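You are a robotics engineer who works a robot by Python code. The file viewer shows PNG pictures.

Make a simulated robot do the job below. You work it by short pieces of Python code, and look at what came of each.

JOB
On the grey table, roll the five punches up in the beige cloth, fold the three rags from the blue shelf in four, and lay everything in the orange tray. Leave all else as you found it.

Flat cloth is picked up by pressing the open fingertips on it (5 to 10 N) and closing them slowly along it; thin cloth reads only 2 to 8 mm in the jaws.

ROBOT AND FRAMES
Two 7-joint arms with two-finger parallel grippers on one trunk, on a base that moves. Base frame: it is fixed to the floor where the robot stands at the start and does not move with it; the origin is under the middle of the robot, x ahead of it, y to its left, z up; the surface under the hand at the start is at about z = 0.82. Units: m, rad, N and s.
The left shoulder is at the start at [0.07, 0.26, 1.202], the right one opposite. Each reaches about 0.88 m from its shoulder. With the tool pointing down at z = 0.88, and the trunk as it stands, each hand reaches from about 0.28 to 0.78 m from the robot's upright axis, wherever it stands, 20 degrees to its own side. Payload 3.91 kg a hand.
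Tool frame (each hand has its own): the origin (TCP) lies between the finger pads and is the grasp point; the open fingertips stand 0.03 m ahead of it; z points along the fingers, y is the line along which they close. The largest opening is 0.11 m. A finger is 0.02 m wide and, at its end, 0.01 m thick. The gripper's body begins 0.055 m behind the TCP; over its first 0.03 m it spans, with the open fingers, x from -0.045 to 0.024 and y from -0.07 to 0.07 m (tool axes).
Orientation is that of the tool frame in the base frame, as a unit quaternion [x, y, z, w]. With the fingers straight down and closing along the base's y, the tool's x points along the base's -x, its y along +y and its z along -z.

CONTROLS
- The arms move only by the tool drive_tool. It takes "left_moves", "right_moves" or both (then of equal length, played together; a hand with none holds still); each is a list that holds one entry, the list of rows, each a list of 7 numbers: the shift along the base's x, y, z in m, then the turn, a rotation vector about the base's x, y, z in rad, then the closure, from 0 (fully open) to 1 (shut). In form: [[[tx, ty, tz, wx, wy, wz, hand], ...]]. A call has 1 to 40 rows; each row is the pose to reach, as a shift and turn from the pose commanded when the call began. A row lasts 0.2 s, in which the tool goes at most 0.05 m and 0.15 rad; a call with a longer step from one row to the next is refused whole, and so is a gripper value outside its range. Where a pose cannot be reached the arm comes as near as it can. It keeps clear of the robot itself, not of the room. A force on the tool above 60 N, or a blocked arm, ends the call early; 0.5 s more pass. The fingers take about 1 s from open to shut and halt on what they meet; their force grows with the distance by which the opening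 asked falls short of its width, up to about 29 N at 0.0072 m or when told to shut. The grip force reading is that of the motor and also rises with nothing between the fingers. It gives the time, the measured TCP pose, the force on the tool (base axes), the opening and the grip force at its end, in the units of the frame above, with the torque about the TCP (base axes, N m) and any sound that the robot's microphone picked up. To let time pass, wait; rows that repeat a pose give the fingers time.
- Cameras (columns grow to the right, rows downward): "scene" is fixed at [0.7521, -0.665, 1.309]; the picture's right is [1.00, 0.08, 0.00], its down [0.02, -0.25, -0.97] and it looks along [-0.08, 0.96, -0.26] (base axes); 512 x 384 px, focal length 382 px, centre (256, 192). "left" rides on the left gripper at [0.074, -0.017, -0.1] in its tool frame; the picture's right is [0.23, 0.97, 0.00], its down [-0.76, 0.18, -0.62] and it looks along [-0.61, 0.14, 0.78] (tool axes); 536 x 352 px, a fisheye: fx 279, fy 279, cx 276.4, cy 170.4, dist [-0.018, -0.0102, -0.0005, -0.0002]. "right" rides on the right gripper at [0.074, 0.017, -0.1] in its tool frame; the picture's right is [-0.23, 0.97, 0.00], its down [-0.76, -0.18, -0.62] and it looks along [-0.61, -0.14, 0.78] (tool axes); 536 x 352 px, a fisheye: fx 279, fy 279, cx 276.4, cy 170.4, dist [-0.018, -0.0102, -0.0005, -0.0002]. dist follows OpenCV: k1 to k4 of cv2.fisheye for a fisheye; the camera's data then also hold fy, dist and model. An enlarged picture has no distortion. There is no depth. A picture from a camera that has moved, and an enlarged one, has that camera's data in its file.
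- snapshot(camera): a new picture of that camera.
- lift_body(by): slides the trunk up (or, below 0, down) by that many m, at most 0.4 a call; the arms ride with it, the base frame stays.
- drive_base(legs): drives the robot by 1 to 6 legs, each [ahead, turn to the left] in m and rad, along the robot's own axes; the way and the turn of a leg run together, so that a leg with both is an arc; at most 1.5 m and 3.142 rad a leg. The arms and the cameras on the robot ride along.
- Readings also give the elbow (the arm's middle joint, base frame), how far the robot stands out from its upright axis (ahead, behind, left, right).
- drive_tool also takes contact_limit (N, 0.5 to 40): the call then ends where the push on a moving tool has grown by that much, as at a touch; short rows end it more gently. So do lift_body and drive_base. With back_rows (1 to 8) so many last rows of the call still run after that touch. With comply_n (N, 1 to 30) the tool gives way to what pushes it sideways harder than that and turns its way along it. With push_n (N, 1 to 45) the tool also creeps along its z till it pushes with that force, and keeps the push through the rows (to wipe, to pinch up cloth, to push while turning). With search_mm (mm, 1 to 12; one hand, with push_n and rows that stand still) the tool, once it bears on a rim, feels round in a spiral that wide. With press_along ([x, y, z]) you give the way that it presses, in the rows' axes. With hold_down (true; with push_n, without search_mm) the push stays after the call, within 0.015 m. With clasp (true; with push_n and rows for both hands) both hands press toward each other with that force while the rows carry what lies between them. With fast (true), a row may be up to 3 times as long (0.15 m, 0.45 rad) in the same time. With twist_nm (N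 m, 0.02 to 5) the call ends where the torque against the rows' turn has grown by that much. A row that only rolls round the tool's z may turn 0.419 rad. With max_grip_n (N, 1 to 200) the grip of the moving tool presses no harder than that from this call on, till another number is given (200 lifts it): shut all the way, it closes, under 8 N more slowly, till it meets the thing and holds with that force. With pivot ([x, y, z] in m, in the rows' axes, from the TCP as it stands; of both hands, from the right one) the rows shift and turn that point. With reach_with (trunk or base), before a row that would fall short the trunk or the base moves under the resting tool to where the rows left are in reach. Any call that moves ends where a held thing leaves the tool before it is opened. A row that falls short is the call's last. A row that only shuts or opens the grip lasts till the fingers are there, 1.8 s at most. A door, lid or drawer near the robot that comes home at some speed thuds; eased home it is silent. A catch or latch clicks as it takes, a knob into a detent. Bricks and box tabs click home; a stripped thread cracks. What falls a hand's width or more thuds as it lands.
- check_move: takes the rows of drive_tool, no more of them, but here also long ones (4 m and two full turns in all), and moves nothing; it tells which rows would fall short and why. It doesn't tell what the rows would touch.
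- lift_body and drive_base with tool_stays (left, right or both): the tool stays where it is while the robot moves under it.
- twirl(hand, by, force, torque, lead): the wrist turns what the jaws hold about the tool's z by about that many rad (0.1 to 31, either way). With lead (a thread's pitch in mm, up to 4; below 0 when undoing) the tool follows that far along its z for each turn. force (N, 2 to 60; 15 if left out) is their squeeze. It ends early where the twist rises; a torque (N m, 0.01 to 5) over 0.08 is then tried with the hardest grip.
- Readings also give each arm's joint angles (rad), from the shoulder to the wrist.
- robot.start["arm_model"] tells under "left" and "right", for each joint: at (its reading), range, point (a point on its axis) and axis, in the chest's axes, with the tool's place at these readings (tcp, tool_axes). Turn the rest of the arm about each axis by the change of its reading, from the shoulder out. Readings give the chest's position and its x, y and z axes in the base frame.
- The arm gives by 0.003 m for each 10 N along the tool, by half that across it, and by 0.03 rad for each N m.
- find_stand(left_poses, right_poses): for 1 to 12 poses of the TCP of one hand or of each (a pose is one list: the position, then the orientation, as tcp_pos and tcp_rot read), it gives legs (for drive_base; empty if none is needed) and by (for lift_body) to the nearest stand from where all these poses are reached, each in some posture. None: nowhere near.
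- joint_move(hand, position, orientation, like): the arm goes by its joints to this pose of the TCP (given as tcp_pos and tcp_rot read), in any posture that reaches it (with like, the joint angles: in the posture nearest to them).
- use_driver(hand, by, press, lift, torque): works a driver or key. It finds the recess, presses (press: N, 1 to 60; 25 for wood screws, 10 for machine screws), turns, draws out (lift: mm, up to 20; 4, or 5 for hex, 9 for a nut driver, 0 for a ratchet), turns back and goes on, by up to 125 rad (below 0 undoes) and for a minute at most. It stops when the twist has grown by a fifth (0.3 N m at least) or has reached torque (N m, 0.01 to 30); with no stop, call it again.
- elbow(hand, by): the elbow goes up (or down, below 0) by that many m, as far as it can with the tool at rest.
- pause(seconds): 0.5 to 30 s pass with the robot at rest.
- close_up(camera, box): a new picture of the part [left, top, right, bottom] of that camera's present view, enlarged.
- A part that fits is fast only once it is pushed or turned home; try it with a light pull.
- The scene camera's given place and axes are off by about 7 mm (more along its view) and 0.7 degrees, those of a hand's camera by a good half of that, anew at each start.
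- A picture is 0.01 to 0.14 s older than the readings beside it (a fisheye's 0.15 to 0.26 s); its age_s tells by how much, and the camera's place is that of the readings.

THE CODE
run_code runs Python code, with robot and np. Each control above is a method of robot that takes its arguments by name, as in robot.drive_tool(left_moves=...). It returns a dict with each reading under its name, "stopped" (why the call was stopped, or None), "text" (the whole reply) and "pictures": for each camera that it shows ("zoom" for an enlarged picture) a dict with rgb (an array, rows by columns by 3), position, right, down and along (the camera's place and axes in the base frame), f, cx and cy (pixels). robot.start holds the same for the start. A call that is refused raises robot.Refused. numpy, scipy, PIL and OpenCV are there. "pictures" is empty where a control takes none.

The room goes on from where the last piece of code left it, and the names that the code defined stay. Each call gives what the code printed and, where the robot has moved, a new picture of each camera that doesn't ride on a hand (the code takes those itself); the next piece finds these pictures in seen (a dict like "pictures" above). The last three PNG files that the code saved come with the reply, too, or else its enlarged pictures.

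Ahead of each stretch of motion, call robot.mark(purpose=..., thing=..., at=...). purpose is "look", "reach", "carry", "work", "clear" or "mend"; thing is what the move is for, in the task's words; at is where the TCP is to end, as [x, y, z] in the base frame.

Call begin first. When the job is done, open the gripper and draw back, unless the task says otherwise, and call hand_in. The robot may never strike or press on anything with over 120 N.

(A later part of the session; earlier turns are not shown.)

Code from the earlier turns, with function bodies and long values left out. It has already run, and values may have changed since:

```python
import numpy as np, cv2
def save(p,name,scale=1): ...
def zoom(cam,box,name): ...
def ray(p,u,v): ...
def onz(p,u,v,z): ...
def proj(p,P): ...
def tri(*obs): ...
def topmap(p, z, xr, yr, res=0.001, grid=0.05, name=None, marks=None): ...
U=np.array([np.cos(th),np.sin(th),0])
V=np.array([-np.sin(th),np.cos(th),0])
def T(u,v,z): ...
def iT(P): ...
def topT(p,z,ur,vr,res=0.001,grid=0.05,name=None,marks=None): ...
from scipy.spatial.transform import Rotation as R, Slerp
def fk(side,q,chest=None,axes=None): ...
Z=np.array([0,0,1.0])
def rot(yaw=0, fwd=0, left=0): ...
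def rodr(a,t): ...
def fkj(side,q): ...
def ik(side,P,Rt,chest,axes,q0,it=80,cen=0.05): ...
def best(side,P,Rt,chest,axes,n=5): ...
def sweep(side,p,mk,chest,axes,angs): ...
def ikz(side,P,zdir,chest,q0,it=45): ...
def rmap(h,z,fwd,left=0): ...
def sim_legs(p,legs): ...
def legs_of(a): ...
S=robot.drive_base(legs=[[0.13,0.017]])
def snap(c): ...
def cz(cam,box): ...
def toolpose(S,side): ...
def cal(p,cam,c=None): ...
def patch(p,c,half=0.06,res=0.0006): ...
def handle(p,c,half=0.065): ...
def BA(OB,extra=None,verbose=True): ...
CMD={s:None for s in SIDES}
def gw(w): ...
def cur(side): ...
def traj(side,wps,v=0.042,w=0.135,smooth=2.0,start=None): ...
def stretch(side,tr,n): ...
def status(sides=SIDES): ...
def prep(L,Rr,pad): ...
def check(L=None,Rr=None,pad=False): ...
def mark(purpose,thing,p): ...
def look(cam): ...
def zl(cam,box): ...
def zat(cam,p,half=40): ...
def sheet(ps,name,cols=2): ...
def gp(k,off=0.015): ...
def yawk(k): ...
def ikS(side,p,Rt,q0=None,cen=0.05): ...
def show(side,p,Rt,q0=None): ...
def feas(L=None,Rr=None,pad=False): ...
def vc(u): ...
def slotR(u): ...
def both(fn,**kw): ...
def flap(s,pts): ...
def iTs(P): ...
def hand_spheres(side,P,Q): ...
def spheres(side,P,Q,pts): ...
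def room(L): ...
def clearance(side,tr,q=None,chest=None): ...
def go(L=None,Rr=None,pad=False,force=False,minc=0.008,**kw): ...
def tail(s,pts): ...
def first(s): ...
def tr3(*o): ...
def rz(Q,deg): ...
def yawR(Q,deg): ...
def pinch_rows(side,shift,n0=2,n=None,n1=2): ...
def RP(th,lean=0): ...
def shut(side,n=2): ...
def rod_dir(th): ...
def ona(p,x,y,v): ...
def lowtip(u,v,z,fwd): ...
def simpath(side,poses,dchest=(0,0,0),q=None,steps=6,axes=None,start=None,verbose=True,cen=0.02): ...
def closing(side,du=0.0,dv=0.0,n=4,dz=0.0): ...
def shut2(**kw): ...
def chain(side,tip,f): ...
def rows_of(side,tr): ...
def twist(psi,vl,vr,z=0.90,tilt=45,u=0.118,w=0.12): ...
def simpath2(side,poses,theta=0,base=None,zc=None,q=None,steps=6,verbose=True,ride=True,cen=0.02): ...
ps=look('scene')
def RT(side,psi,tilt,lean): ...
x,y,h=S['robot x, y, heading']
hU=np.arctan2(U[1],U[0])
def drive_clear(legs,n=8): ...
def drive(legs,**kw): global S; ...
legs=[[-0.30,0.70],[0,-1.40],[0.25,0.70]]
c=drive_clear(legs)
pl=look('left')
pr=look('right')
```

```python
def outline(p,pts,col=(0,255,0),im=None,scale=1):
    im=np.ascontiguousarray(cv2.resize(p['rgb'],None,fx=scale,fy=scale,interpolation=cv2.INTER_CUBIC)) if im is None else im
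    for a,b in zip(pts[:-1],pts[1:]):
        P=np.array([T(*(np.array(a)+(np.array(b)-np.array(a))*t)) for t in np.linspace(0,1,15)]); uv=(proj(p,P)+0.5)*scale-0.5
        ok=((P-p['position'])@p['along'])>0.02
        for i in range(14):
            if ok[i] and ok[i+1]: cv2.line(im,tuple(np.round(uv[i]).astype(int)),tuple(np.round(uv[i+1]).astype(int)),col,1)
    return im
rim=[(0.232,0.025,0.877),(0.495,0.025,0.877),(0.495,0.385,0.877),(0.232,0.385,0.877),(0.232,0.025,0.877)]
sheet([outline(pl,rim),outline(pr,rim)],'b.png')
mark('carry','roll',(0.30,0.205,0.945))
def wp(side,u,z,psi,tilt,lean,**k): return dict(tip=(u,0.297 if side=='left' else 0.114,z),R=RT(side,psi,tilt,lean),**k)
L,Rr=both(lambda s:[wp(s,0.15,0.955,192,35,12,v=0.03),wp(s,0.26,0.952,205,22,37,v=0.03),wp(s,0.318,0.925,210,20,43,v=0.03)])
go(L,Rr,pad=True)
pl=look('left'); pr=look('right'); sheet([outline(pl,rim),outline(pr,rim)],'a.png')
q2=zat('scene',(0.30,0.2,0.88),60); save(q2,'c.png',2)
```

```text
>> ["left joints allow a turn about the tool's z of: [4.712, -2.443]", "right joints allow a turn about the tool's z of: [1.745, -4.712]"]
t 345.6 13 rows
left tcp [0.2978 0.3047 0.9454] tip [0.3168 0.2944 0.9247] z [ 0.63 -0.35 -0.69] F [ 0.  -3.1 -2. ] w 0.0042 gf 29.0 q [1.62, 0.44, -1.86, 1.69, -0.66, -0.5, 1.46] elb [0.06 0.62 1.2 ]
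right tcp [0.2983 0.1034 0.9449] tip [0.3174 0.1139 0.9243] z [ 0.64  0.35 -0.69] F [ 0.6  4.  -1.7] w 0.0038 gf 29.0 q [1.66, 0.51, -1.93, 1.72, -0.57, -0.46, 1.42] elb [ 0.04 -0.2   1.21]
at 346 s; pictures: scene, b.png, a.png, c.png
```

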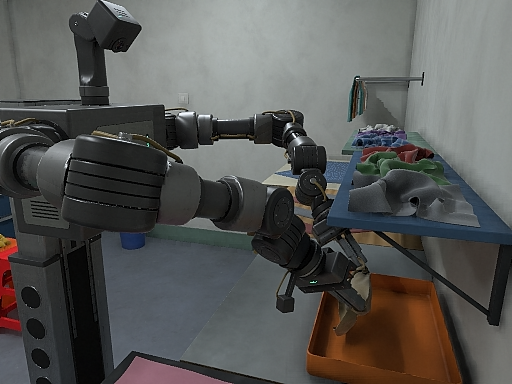

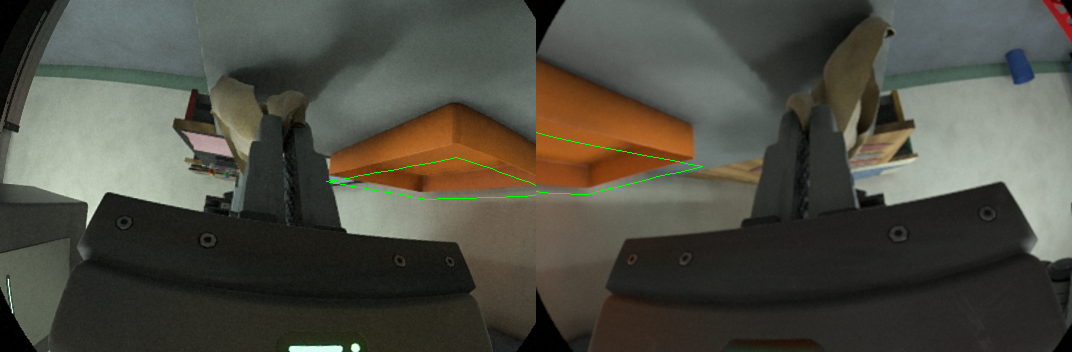

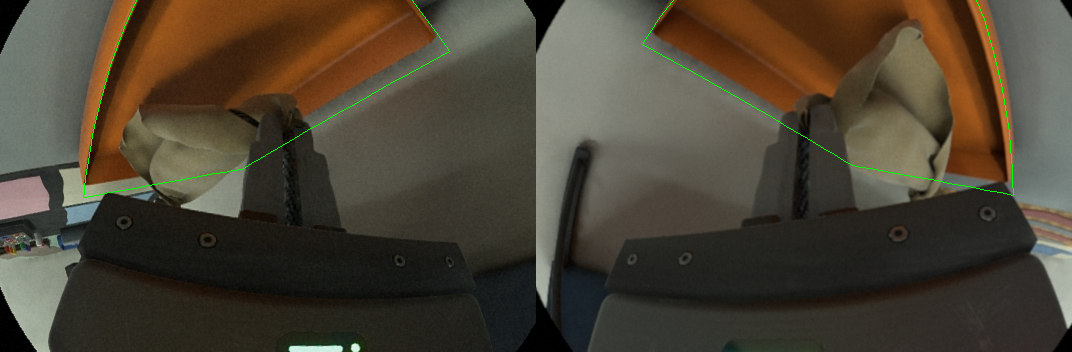

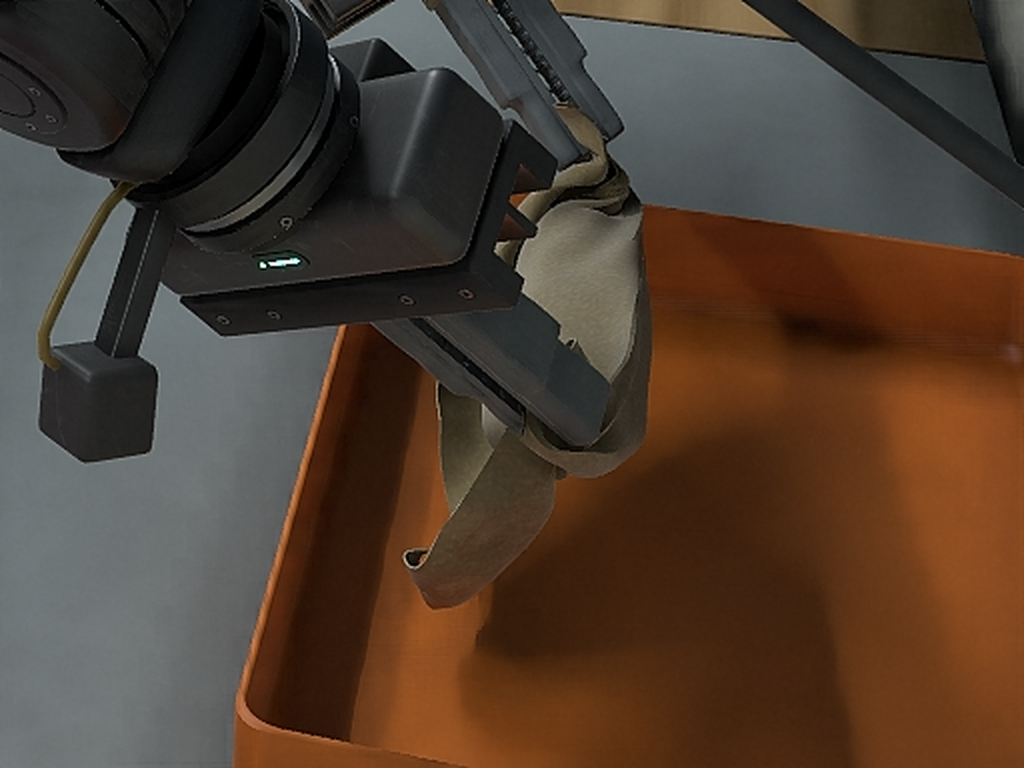

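```python
mark('carry','roll',(0.265,0.205,0.868))
L,Rr=both(lambda s:[wp(s,0.322,0.888,212,20,42,v=0.015),wp(s,0.296,0.862,215,18,35,v=0.012),wp(s,0.280,0.846,215,16,30,v=0.01)],smooth=1.5)
go(L,Rr,pad=True)
pl=look('left'); pr=look('right'); sheet([pl,pr],'a.png')
q2=zat('scene',(0.29,0.2,0.85),50); save(q2,'c.png',2)
```

```text
>> ["left joints allow a turn about the tool's z of: [5.061, -1.571]", "right joints allow a turn about the tool's z of: [1.571, -4.887]"]
t 348.5 9 rows
left tcp [0.2647 0.3039 0.8724] tip [0.2793 0.2954 0.8476] z [ 0.49 -0.29 -0.83] F [ 0.3 -2.6  0.9] w 0.0042 gf 28.8 q [1.55, 0.38, -1.89, 1.62, -0.77, -0.41, 1.68] elb [0.07 0.59 1.17]
right tcp [0.2647 0.1052 0.8724] tip [0.2793 0.1137 0.8476] z [ 0.49  0.28 -0.83] F [1.1 3.2 1.6] w 0.0038 gf 29.0 q [1.58, 0.44, -1.93, 1.65, -0.72, -0.38, 1.64] elb [ 0.05 -0.17  1.18]
at 349 s; pictures: scene, a.png, c.png
```

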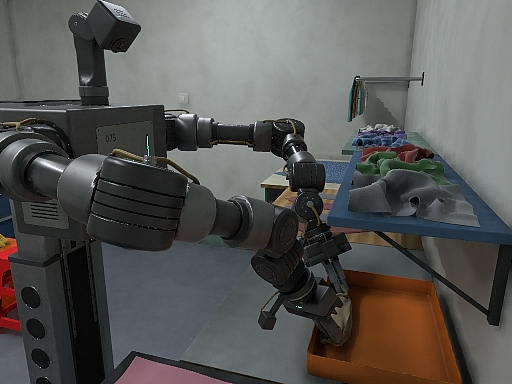

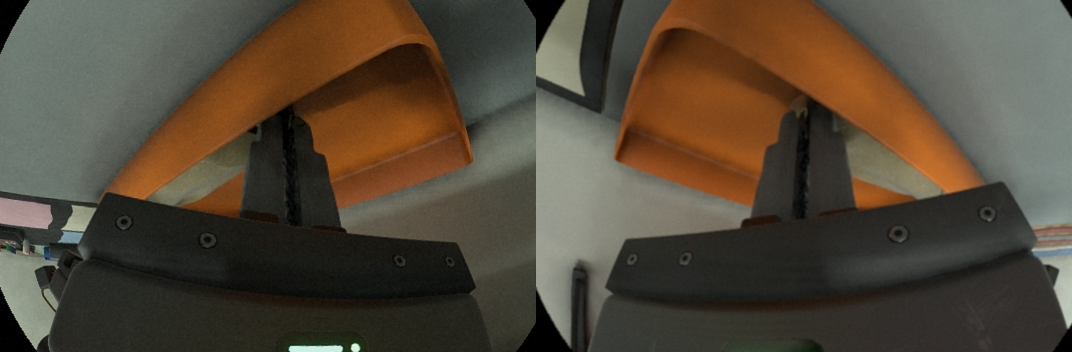

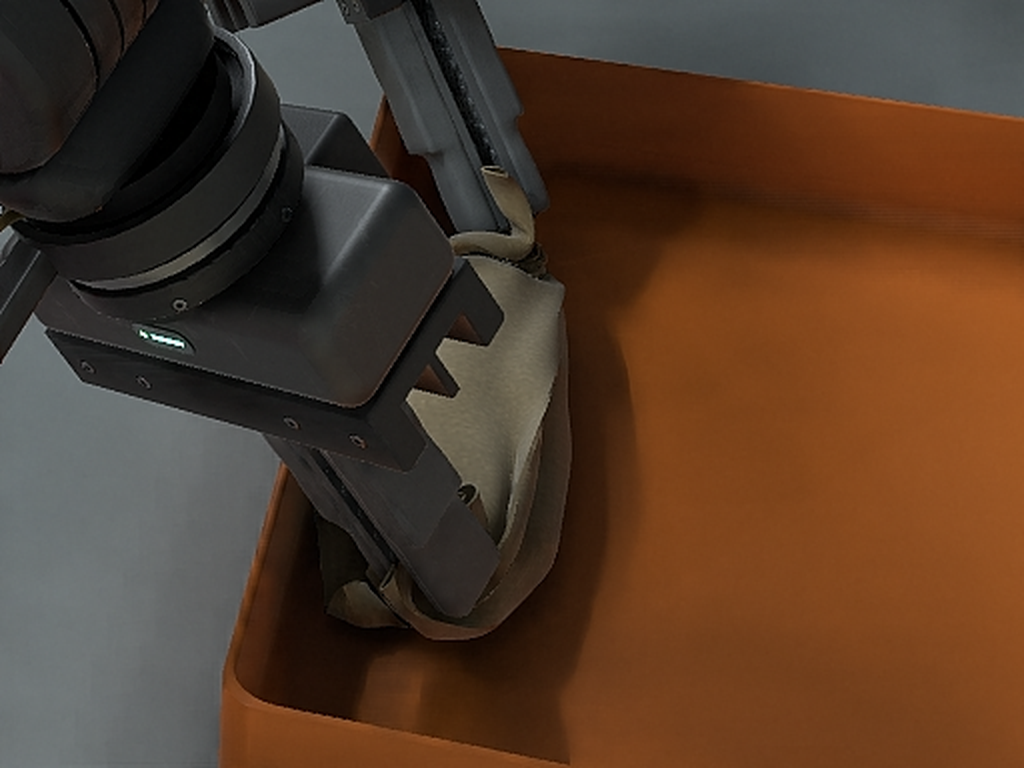

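```python
mark('clear','roll',(0.17,0.205,0.98))
def rel(s):
    sg=1 if s=='left' else -1; v=0.2955 if s=='left' else 0.114
    return [dict(tip=(0.281,v-sg*0.001,0.849),g=gw(0.019),n=2.5),dict(tip=(0.272,v+sg*0.012,0.885),v=0.015,R=RT(s,215,16,32)),dict(tip=(0.20,v+sg*0.03,0.955),R=RT(s,180,10,25),g=gw(0.03))]
L,Rr=both(rel,smooth=1.5)
go(L,Rr,pad=True,max_grip_n=200)
pl=look('left'); pr=look('right'); sheet([pl,pr],'a.png')
q2=zat('scene',(0.29,0.2,0.84),45); save(q2,'c.png',2)
```

```text
>> ["left joints allow a turn about the tool's z of: [4.712, -1.396]", "right joints allow a turn about the tool's z of: [1.571, -4.538]"]
t 351.7 12 rows
left tcp [0.1866 0.3301 0.9827] tip [0.1992 0.3251 0.9559] z [ 0.42 -0.17 -0.89] F [0.3 0.3 0.2] w 0.0304 gf 0.0 q [1.86, 0.39, -1.88, 1.98, -1.12, -0.26, 1.53] elb [0.05 0.6  1.29]
right tcp [0.1868 0.0777 0.9824] tip [0.1993 0.083  0.9557] z [ 0.42  0.18 -0.89] F [ 0.2 -0.2  0.8] w 0.0292 gf 0.1 q [1.9, 0.48, -1.95, 2.01, -1.03, -0.25, 1.45] elb [ 0.03 -0.19  1.29]
at 352 s; pictures: scene, a.png, c.png
```

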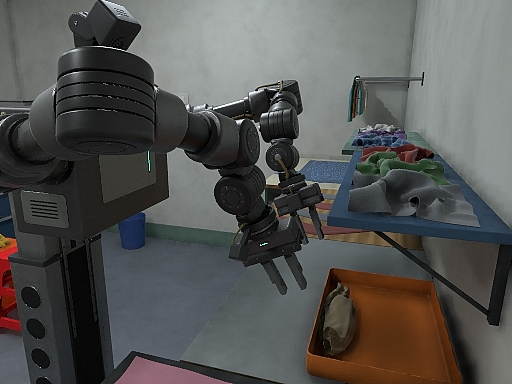

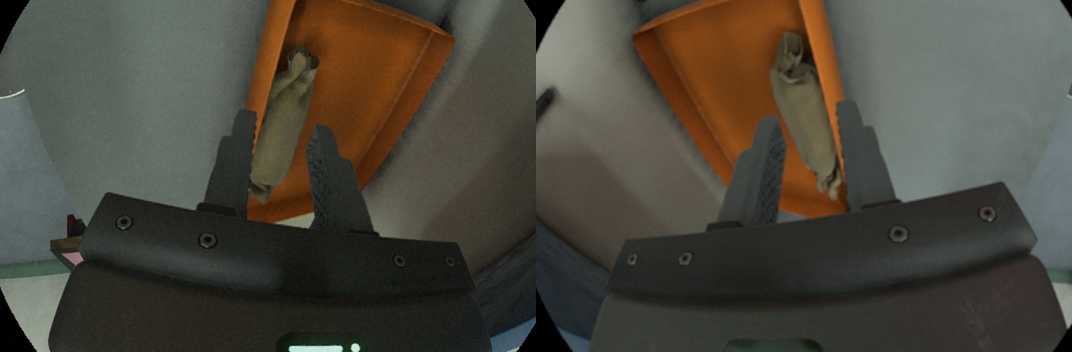

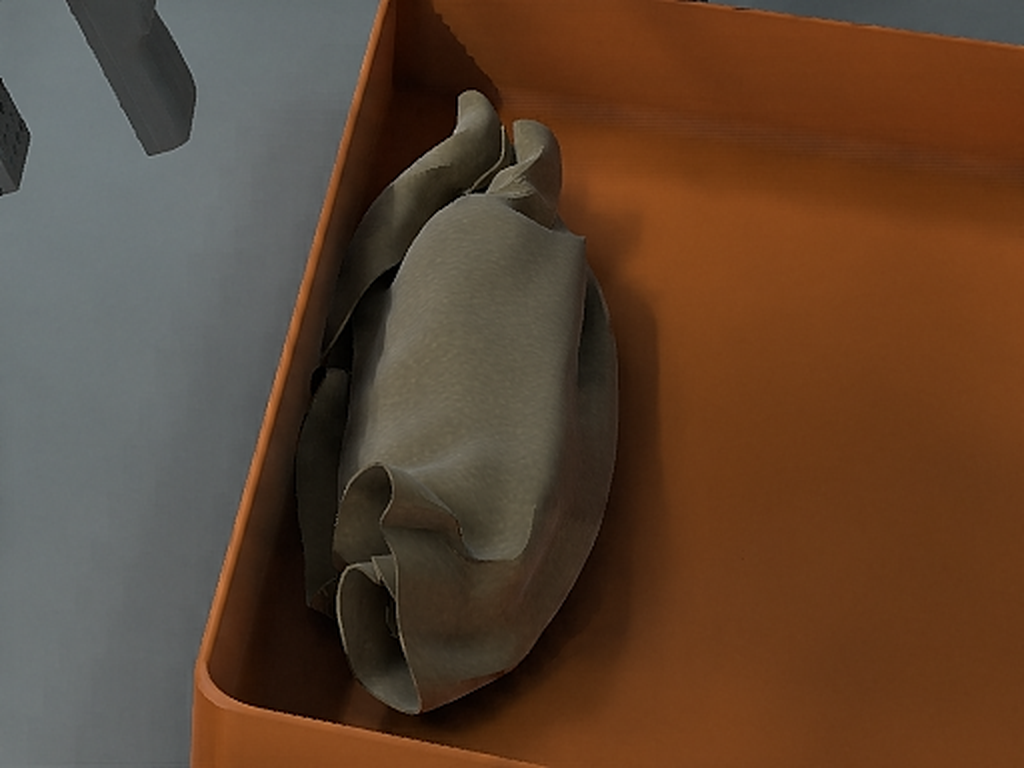

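```python
ql=zat('left',(0.275,0.22,0.84),85); qr=zat('right',(0.275,0.19,0.84),85); save(ql,'a.png',2); save(qr,'b.png',2)
q2=zat('scene',(0.27,0.2,0.84),30); save(q2,'c.png',2)
```

```text
at 352 s; pictures: a.png, b.png, c.png
```

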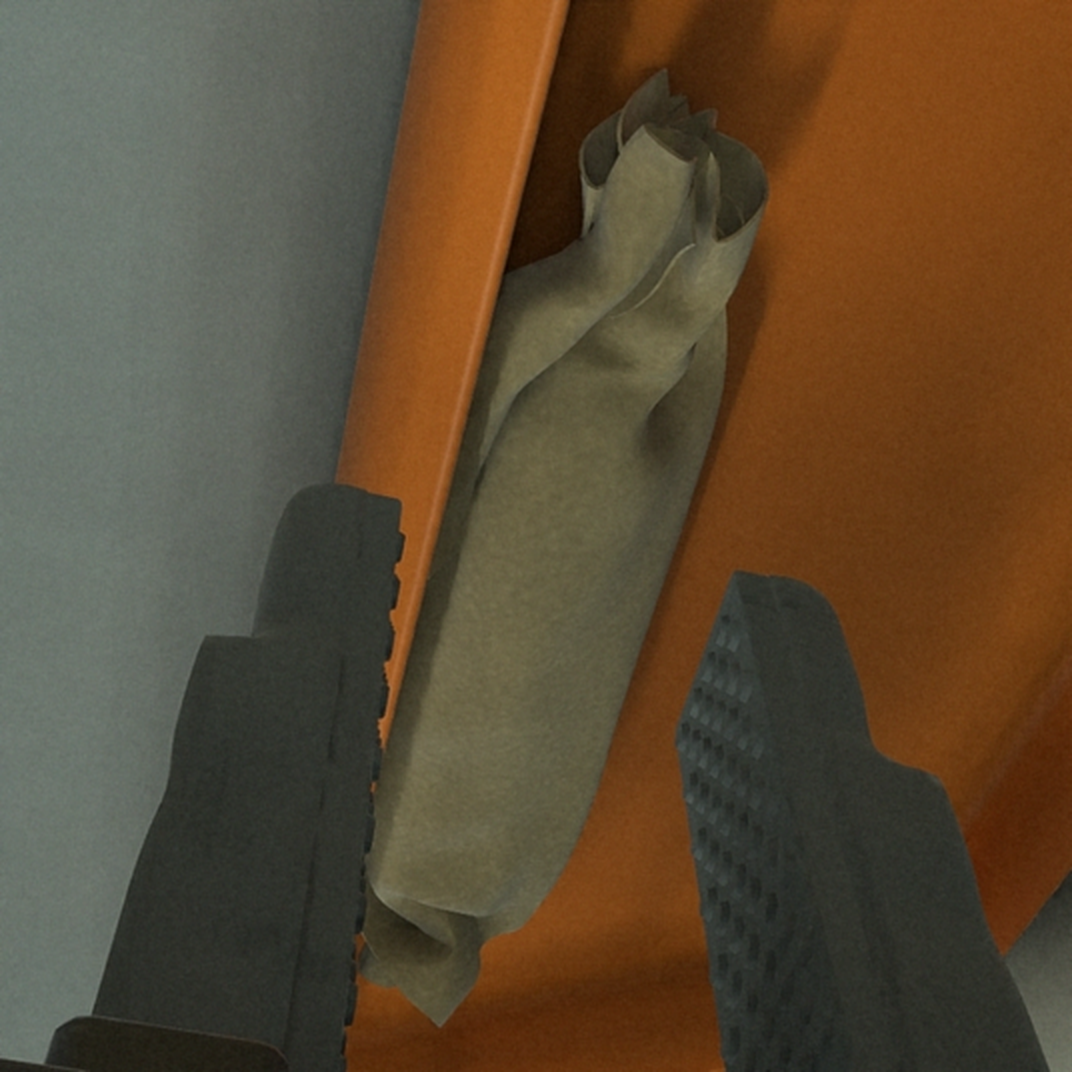

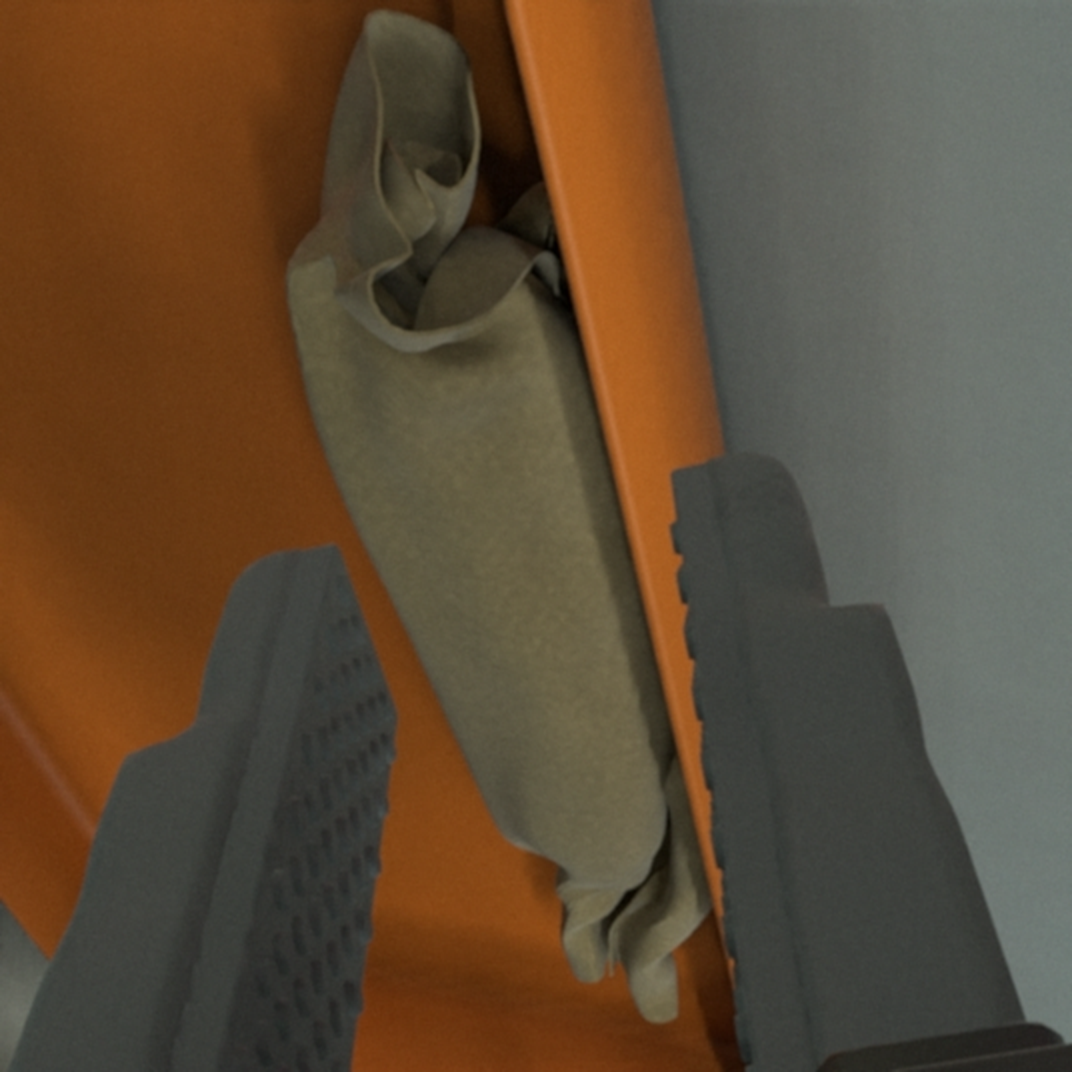

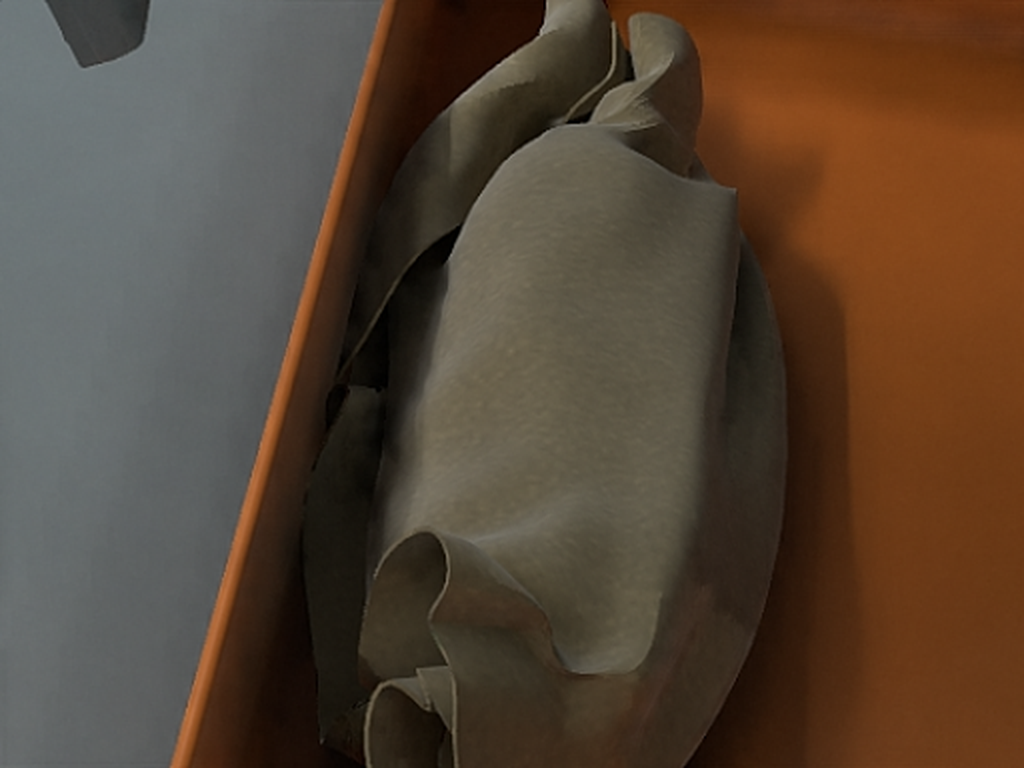

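```python
def cyc(side,v_pick,v_fold):
    y=-180 if side=='left' else 180
    return [((0.17,v_pick,1.08),rot(y*0.75,20)),((0.20,v_pick,1.21),rot(y,20)),((0.295,v_pick,1.20),rot(y,20)),((0.295,v_pick,1.136),rot(y,20)),((0.28,v_pick,1.25),rot(y,20)),((0.08,v_fold,1.22),rot(y,10)),((0.0,v_fold,1.05),rot(y,0)),((0.2,v_fold,0.96),rot(y,25)),((0.05,v_fold,0.83),rot(y,10))]
for zc in (1.19,1.28,1.36):
    print('zc',zc)
    for side,vp,vf in (('left',0.2,0.32),('right',0.03,0.08)):
        o,q=simpath2(side,cyc(side,vp,vf),0,None,zc,verbose=False); print('  ',side,[(x[0],x[2],x[3]) for x in o])
    o,q=simpath2('right',[((0.19,0.125,0.83),rot(180,35)),((0.22,0.125,0.93),rot(180,45)),((0.33,0.125,0.925),rot(180,58)),((0.45,0.125,0.84),rot(180,56))],0,None,zc,verbose=False); print('   tray',[(x[0],x[2],x[3],x[4],x[5]) for x in o])
q2=zat('scene',(0.38,0.2,1.15),66); save(q2,'c.png',2)
```

```text
zc 1.19
   left [(0.0, 0.29, 0.035), (0.0, 0.26, 0.092), (0.0, 0.05, 0.142), (0.0, 0.14, 0.078), (0.0, 0.02, 0.098), (0.0, 0.24, 0.196), (0.0, 0.23, 0.166), (0.0, 0.32, 0.022), (0.0, 0.3, 0.042)]
   right [(0.0, 0.24, 0.035), (0.0, 0.2, 0.092), (0.0, 0.21, 0.142), (0.0, 0.24, 0.078), (0.0, 0.16, 0.098), (0.0, 0.21, 0.196), (0.0, 0.17, 0.166), (0.0, 0.31, 0.022), (0.0, 0.29, 0.042)]
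   tray [(0.0, 0.29, 0.056, 'body', 'blue shelf'), (0.0, 0.21, 0.061, 'camera', 'blue shelf'), (0.0, 0.48, 0.021, 'camera', 'blue shelf'), (0.0, 0.56, 0.022, 'body', 'tray right')]
zc 1.28
   left [(0.0, 0.29, 0.042), (0.0, 0.3, 0.092), (0.0, 0.17, 0.142), (0.0, 0.22, 0.078), (0.0, 0.16, 0.098), (0.0, 0.29, 0.196), (0.0, 0.19, 0.166), (0.0, 0.33, 0.022), (0.0, 0.28, 0.042)]
   right [(0.0, 0.26, 0.041), (0.0, 0.24, 0.092), (0.0, 0.25, 0.142), (0.0, 0.27, 0.078), (0.0, 0.21, 0.098), (0.0, 0.27, 0.196), (0.0, 0.13, 0.166), (0.0, 0.33, 0.022), (0.0, 0.29, 0.042)]
   tray [(0.0, 0.42, 0.033, 'body', 'blue shelf'), (0.0, 0.18, 0.061, 'camera', 'blue shelf'), (0.0, 0.65, 0.021, 'camera', 'blue shelf'), (0.0, 0.45, 0.022, 'body', 'tray right')]
zc 1.36
   left [(0.0, 0.29, 0.078), (0.0, 0.3, 0.092), (0.0, 0.22, 0.142), (0.0, 0.24, 0.078), (0.0, 0.22, 0.098), (0.0, 0.31, 0.196), (0.0, 0.24, 0.166), (0.0, 0.36, 0.022), (0.0, 0.31, 0.042)]
   right [(0.0, 0.28, 0.078), (0.0, 0.26, 0.092), (0.0, 0.28, 0.142), (0.0, 0.3, 0.078), (0.0, 0.23, 0.098), (0.0, 0.29, 0.196), (0.0, 0.18, 0.166), (0.0, 0.38, 0.022), (0.0, 0.33, 0.042)]
   tray [(0.0, 0.52, 0.04, 'body', 'blue shelf'), (0.0, 0.5, 0.061, 'camera', 'blue shelf'), (0.0, 0.63, 0.021, 'camera', 'blue shelf'), (0.0216, 0.0, 0.022, 'body', 'tray right')]
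at 352 s; pictures: c.png
```

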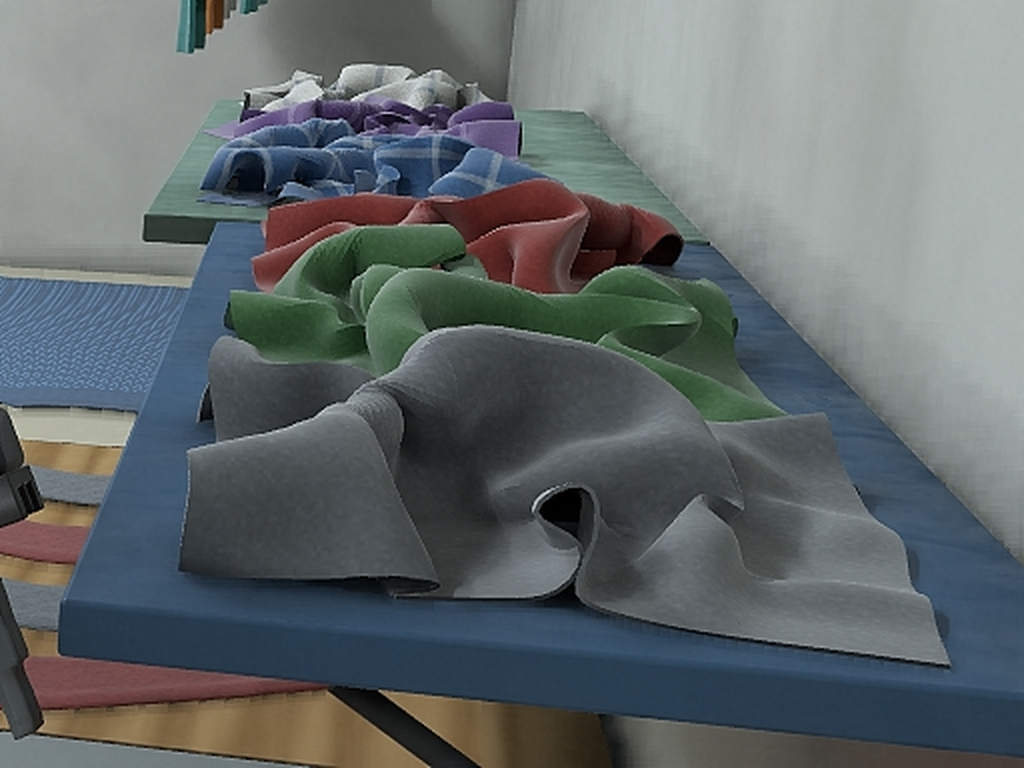

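```python
def lift(by,**kw):
    global S
    S=robot.lift_body(by=by,**kw); CMD['left']=None; CMD['right']=None; print('t',S['t'],'chest z',S['chest position'][2],S['stopped']); status()
mark('reach','grey rag',(0.26,0.12,1.27))
lift(0.085)
L=traj('left',[dict(tip=(0.17,0.27,1.12),R=rot(-125,22,-5)),dict(tip=(0.20,0.23,1.22),R=rot(-165,25)),dict(tip=(0.275,0.215,1.245),R=rot(-180,28),g=gw(0.04))])
Rr=traj('right',[dict(tip=(0.17,0.05,1.12),R=rot(125,22,5)),dict(tip=(0.20,0.03,1.22),R=rot(165,25)),dict(tip=(0.275,0.025,1.245),R=rot(180,28),g=gw(0.04))])
go(L,Rr,pad=True)
pl=look('left'); pr=look('right'); save(pl,'a.png',2); save(pr,'b.png',2)
a=topT(pl,1.14,(0.24,0.52),(-0.02,0.50),res=0.0005,grid=0.05,name='c.png')
```

```text
t 353.4 chest z 1.2751 None
left tcp [0.1874 0.3302 1.0669] tip [0.1999 0.3252 1.0401] z [ 0.42 -0.17 -0.89] F [-0.   0.7 -0.1] w 0.0304 gf 0.2 q [1.87, 0.39, -1.88, 1.98, -1.11, -0.26, 1.53] elb [0.05 0.6  1.37]
right tcp [0.1874 0.0778 1.066 ] tip [0.1999 0.0832 1.0393] z [ 0.42  0.18 -0.89] F [ 0.2 -0.2  1. ] w 0.0292 gf 0.0 q [1.91, 0.48, -1.96, 2.01, -1.02, -0.24, 1.46] elb [ 0.03 -0.19  1.38]
  >> ["left joints allow a turn about the tool's z of: [2.269, -3.316]", "right joints allow a turn about the tool's z of: [3.316, -2.793]"]
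t 356.7 14 rows
left tcp [0.2598 0.215  1.2724] tip [0.2738 0.215  1.2458] z [ 0.46  0.   -0.89] F [-0.2  0.5  0.1] w 0.0405 gf 0.0 q [2.31, -0.12, -2.07, 1.26, -1.13, 0.4, -0.15] elb [-0.01  0.41  1.52]
right tcp [0.2596 0.0251 1.2727] tip [0.2737 0.025  1.2462] z [ 0.47 -0.   -0.88] F [-0.2  0.1  0.9] w 0.0405 gf 0.0 q [2.33, 0.37, -2.06, 1.61, -1.17, 0.23, -0.36] elb [-0.03 -0.15  1.51]
at 357 s; pictures: scene, a.png, b.png, c.png
```

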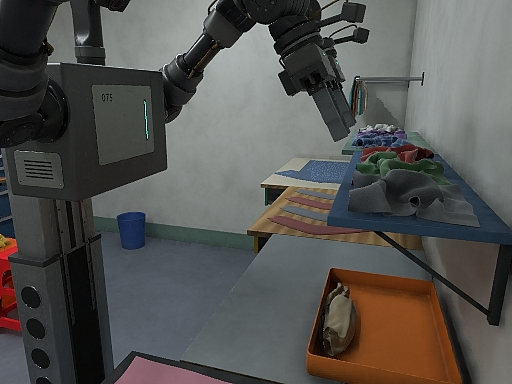

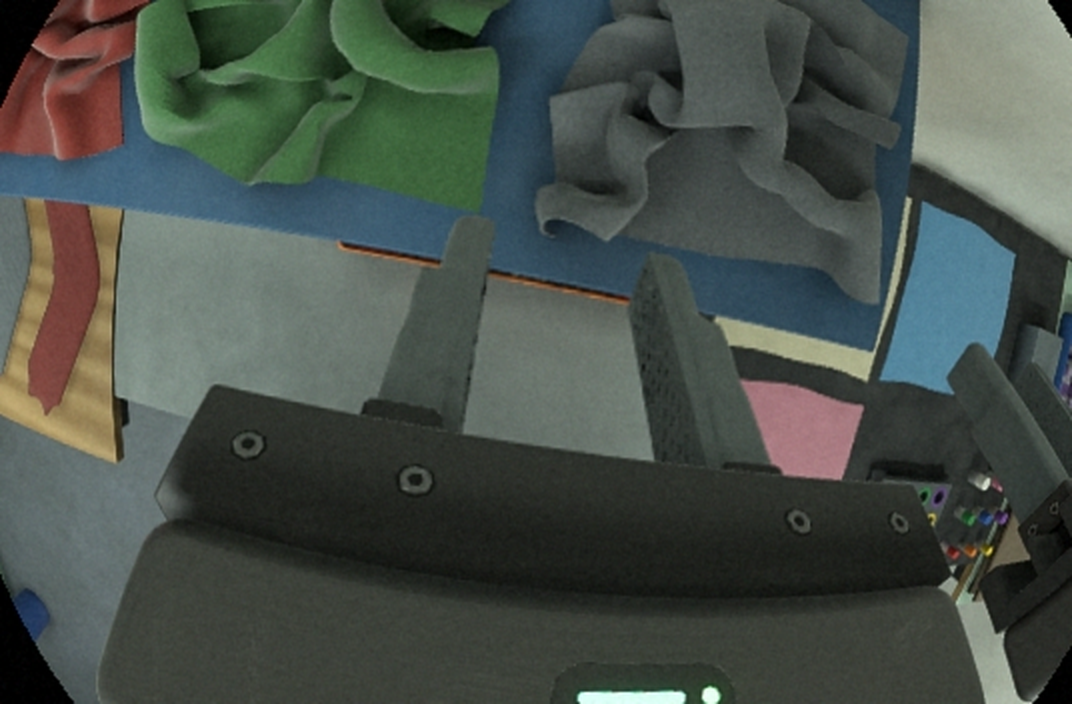

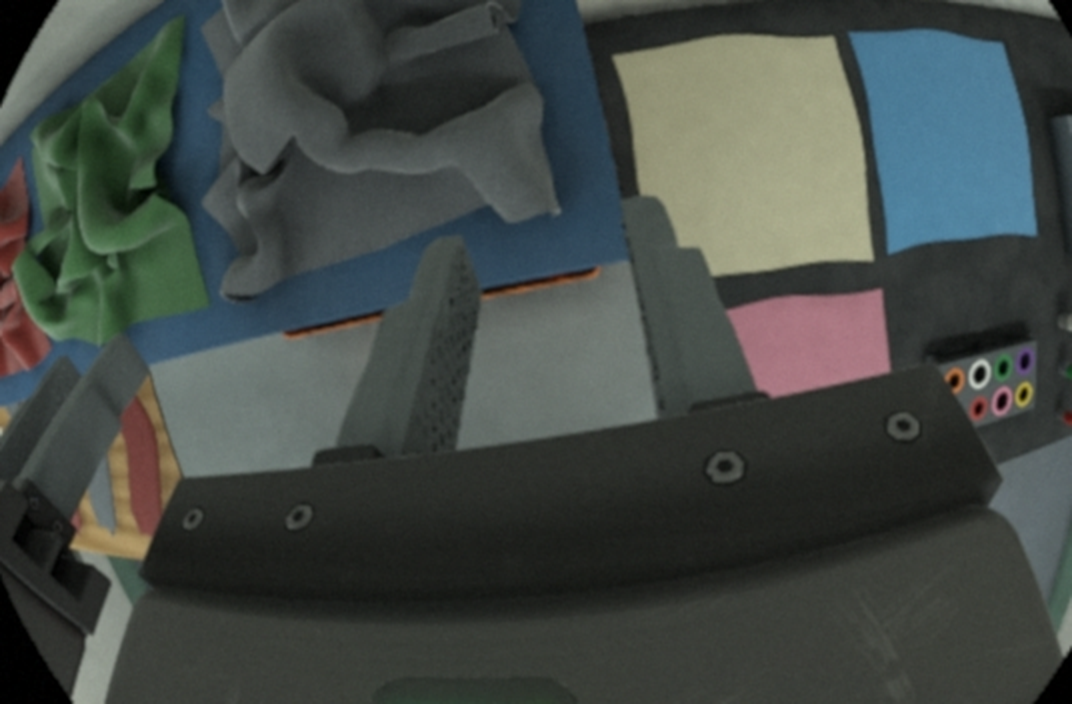

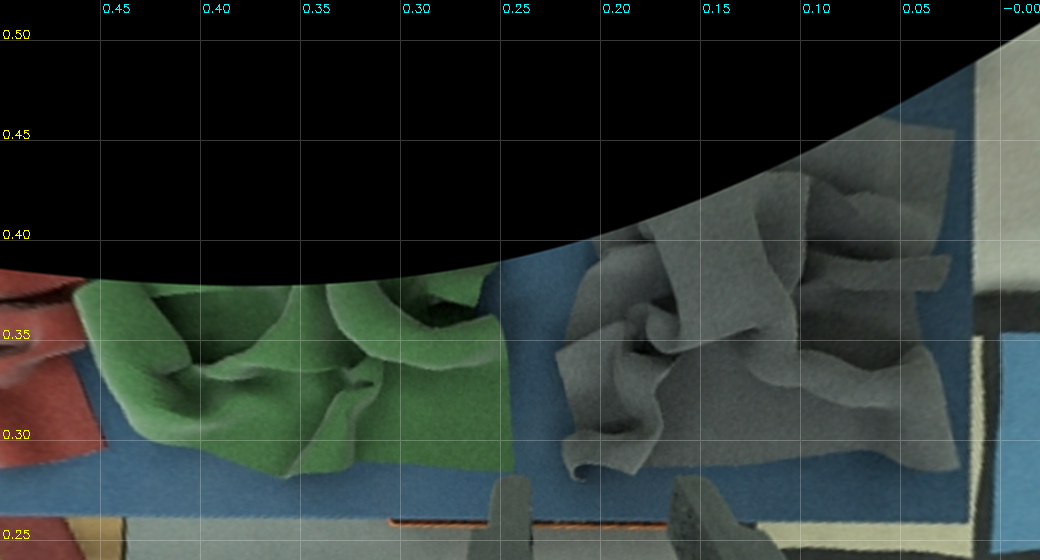

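```python
l1=zat('left',(0.30,0.195,1.145),45); r1=zat('right',(0.30,0.195,1.145),36)
l2=zat('left',(0.305,0.04,1.145),40); r2=zat('right',(0.305,0.04,1.145),45)
sheet([l1,r1,l2,r2],'a.png')
s1=zat('scene',(0.32,0.1,1.15),30); save(s1,'c.png',2)
```

```text
at 357 s; pictures: a.png, c.png
```

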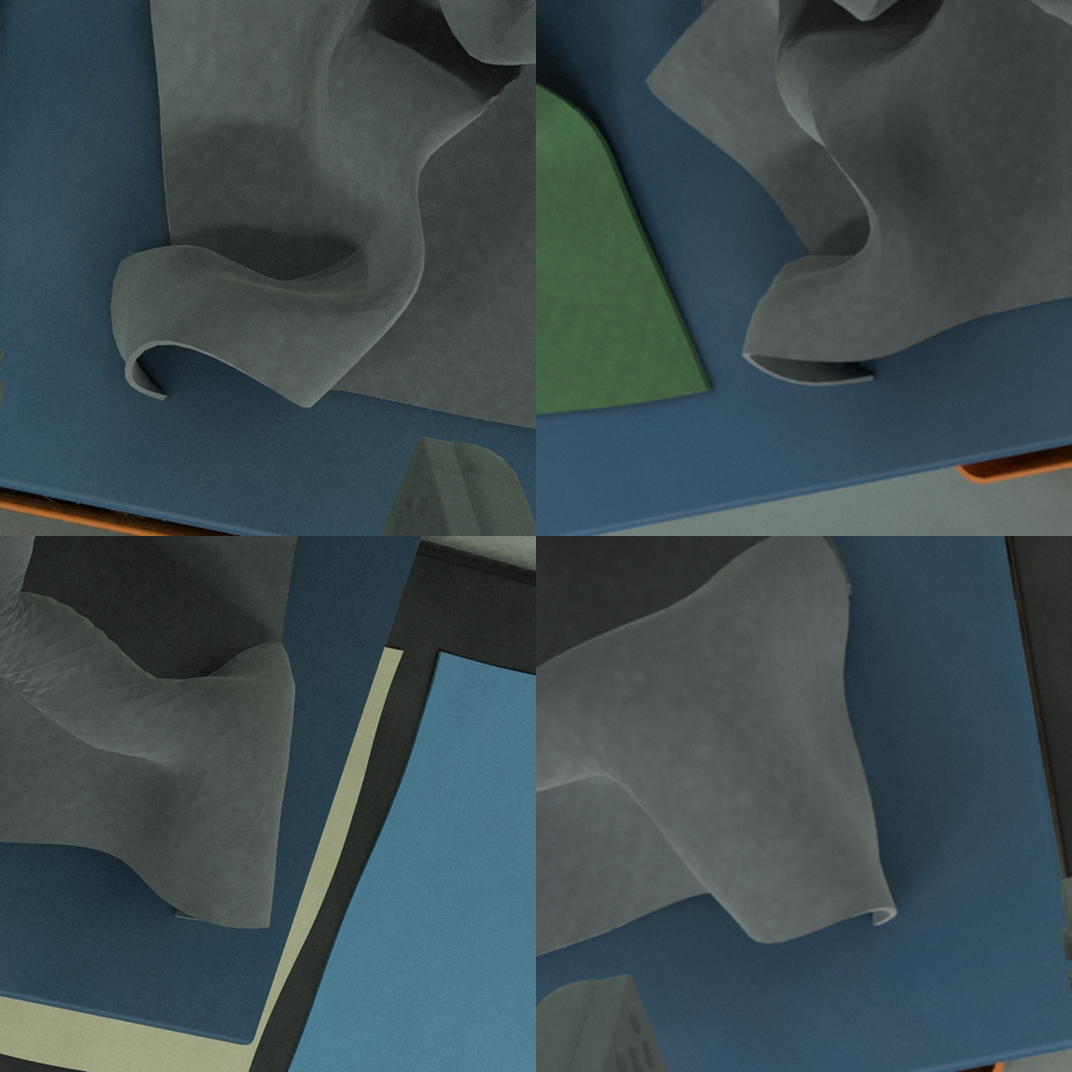

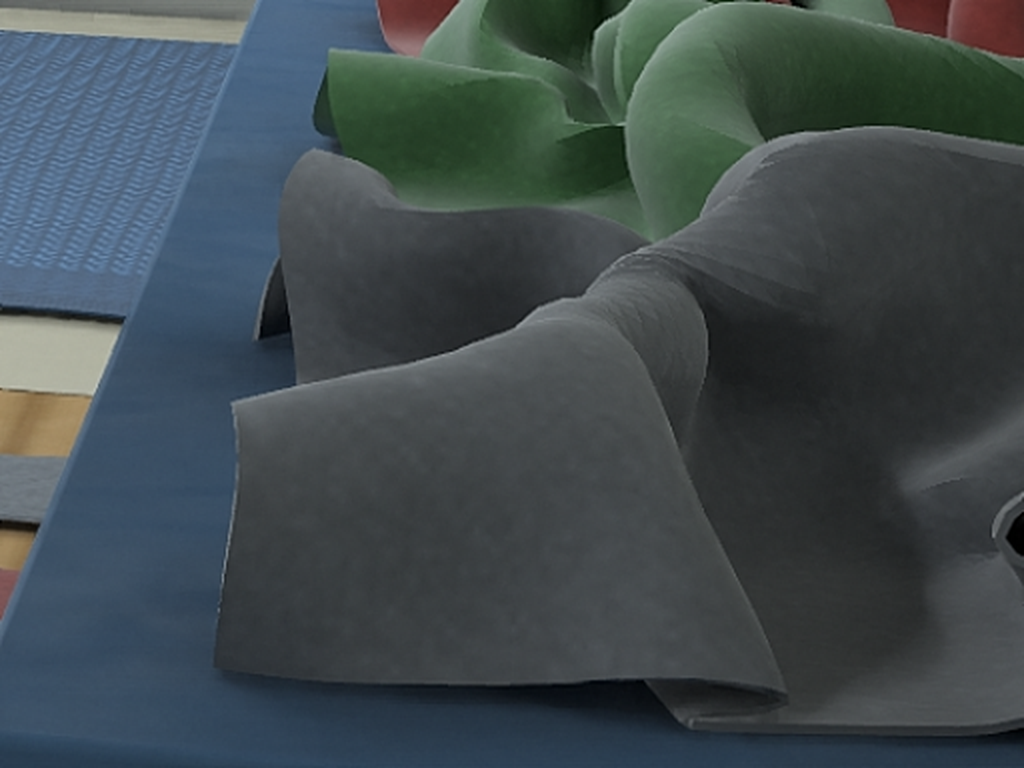

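```python
print('L corner',tr3((l1,165,398),(r1,337,378)),tr3((l1,165,398),(s1,256/2,340/2)))
print('L crest',tr3((l1,310,405),(s1,285/2,190/2)),tr3((l1,160,343),(r1,209,353)),tr3((l1,170,343),(s1,315/2,150/2)))
print('L outer',tr3((l1,127,372),(s1,275/2,262/2)))
print('R corner',tr3((l2,177,913-536),(r2,875-536,922-536)),tr3((r2,875-536,922-536),(s1,217/2,666/2)))
print('R crest',tr3((r2,757-536,941-536),(s1,233/2,403/2)),tr3((l2,268,926-536),(r2,893-536,910-536)))
print('R foot',tr3((r2,710-536,893-536),(l2,120,858-536)))
for z in (1.133,1.145,1.155,1.165):
    print(z,[np.round(iT(onz(l1,x,y,z))[:2],3) for x,y in ((165,398),(127,372),(160,343),(240,368),(310,405),(335,390))])
    print(z,[np.round(iT(onz(r2,x-536,y-536,z))[:2],3) for x,y in ((875,922),(893,910),(830,925),(757,941),(710,893))])
```

```text
L corner (array([0.281 , 0.2056, 1.1309]), array([1.6, 1.6])) (array([0.2806, 0.2055, 1.1292]), array([1.1, 1.1]))
L crest (array([0.2839, 0.1856, 1.157 ]), array([1.2, 1.2])) (array([0.2894, 0.2108, 1.1555]), array([2., 2.])) (array([0.2878, 0.2096, 1.1587]), array([0.3, 0.3]))
L outer (array([0.2828, 0.2138, 1.1399]), array([0.5, 0.5]))
R corner (array([0.287 , 0.0346, 1.1289]), array([1.9, 1.9])) (array([0.2882, 0.0346, 1.1283]), array([0.8, 0.8]))
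R crest (array([0.2873, 0.0504, 1.1575]), array([1.2, 1.2])) (array([0.2874, 0.0291, 1.1512]), array([1.7, 1.7]))
R foot (array([0.2965, 0.0601, 1.1392]), array([2.3, 2.3]))
1.133 [array([0.279, 0.206]), array([0.282, 0.213]), array([0.288, 0.209]), array([0.287, 0.194]), array([0.283, 0.181]), array([0.287, 0.177])]
1.133 [array([0.289, 0.034]), array([0.29 , 0.031]), array([0.29 , 0.042]), array([0.29 , 0.055]), array([0.299, 0.061])]
1.145 [array([0.279, 0.207]), array([0.282, 0.214]), array([0.288, 0.21 ]), array([0.287, 0.196]), array([0.283, 0.183]), array([0.286, 0.179])]
1.145 [array([0.288, 0.033]), array([0.289, 0.03 ]), array([0.289, 0.04 ]), array([0.289, 0.053]), array([0.298, 0.059])]
1.155 [array([0.279, 0.208]), array([0.282, 0.215]), array([0.287, 0.211]), array([0.286, 0.198]), array([0.283, 0.185]), array([0.286, 0.182])]
1.155 [array([0.288, 0.032]), array([0.289, 0.029]), array([0.289, 0.039]), array([0.289, 0.051]), array([0.297, 0.057])]
1.165 [array([0.279, 0.209]), array([0.282, 0.216]), array([0.287, 0.212]), array([0.286, 0.199]), array([0.282, 0.187]), array([0.285, 0.184])]
1.165 [array([0.287, 0.031]), array([0.288, 0.028]), array([0.288, 0.038]), array([0.288, 0.049]), array([0.296, 0.055])]
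at 357 s; pictures: none, as the robot has not moved
```

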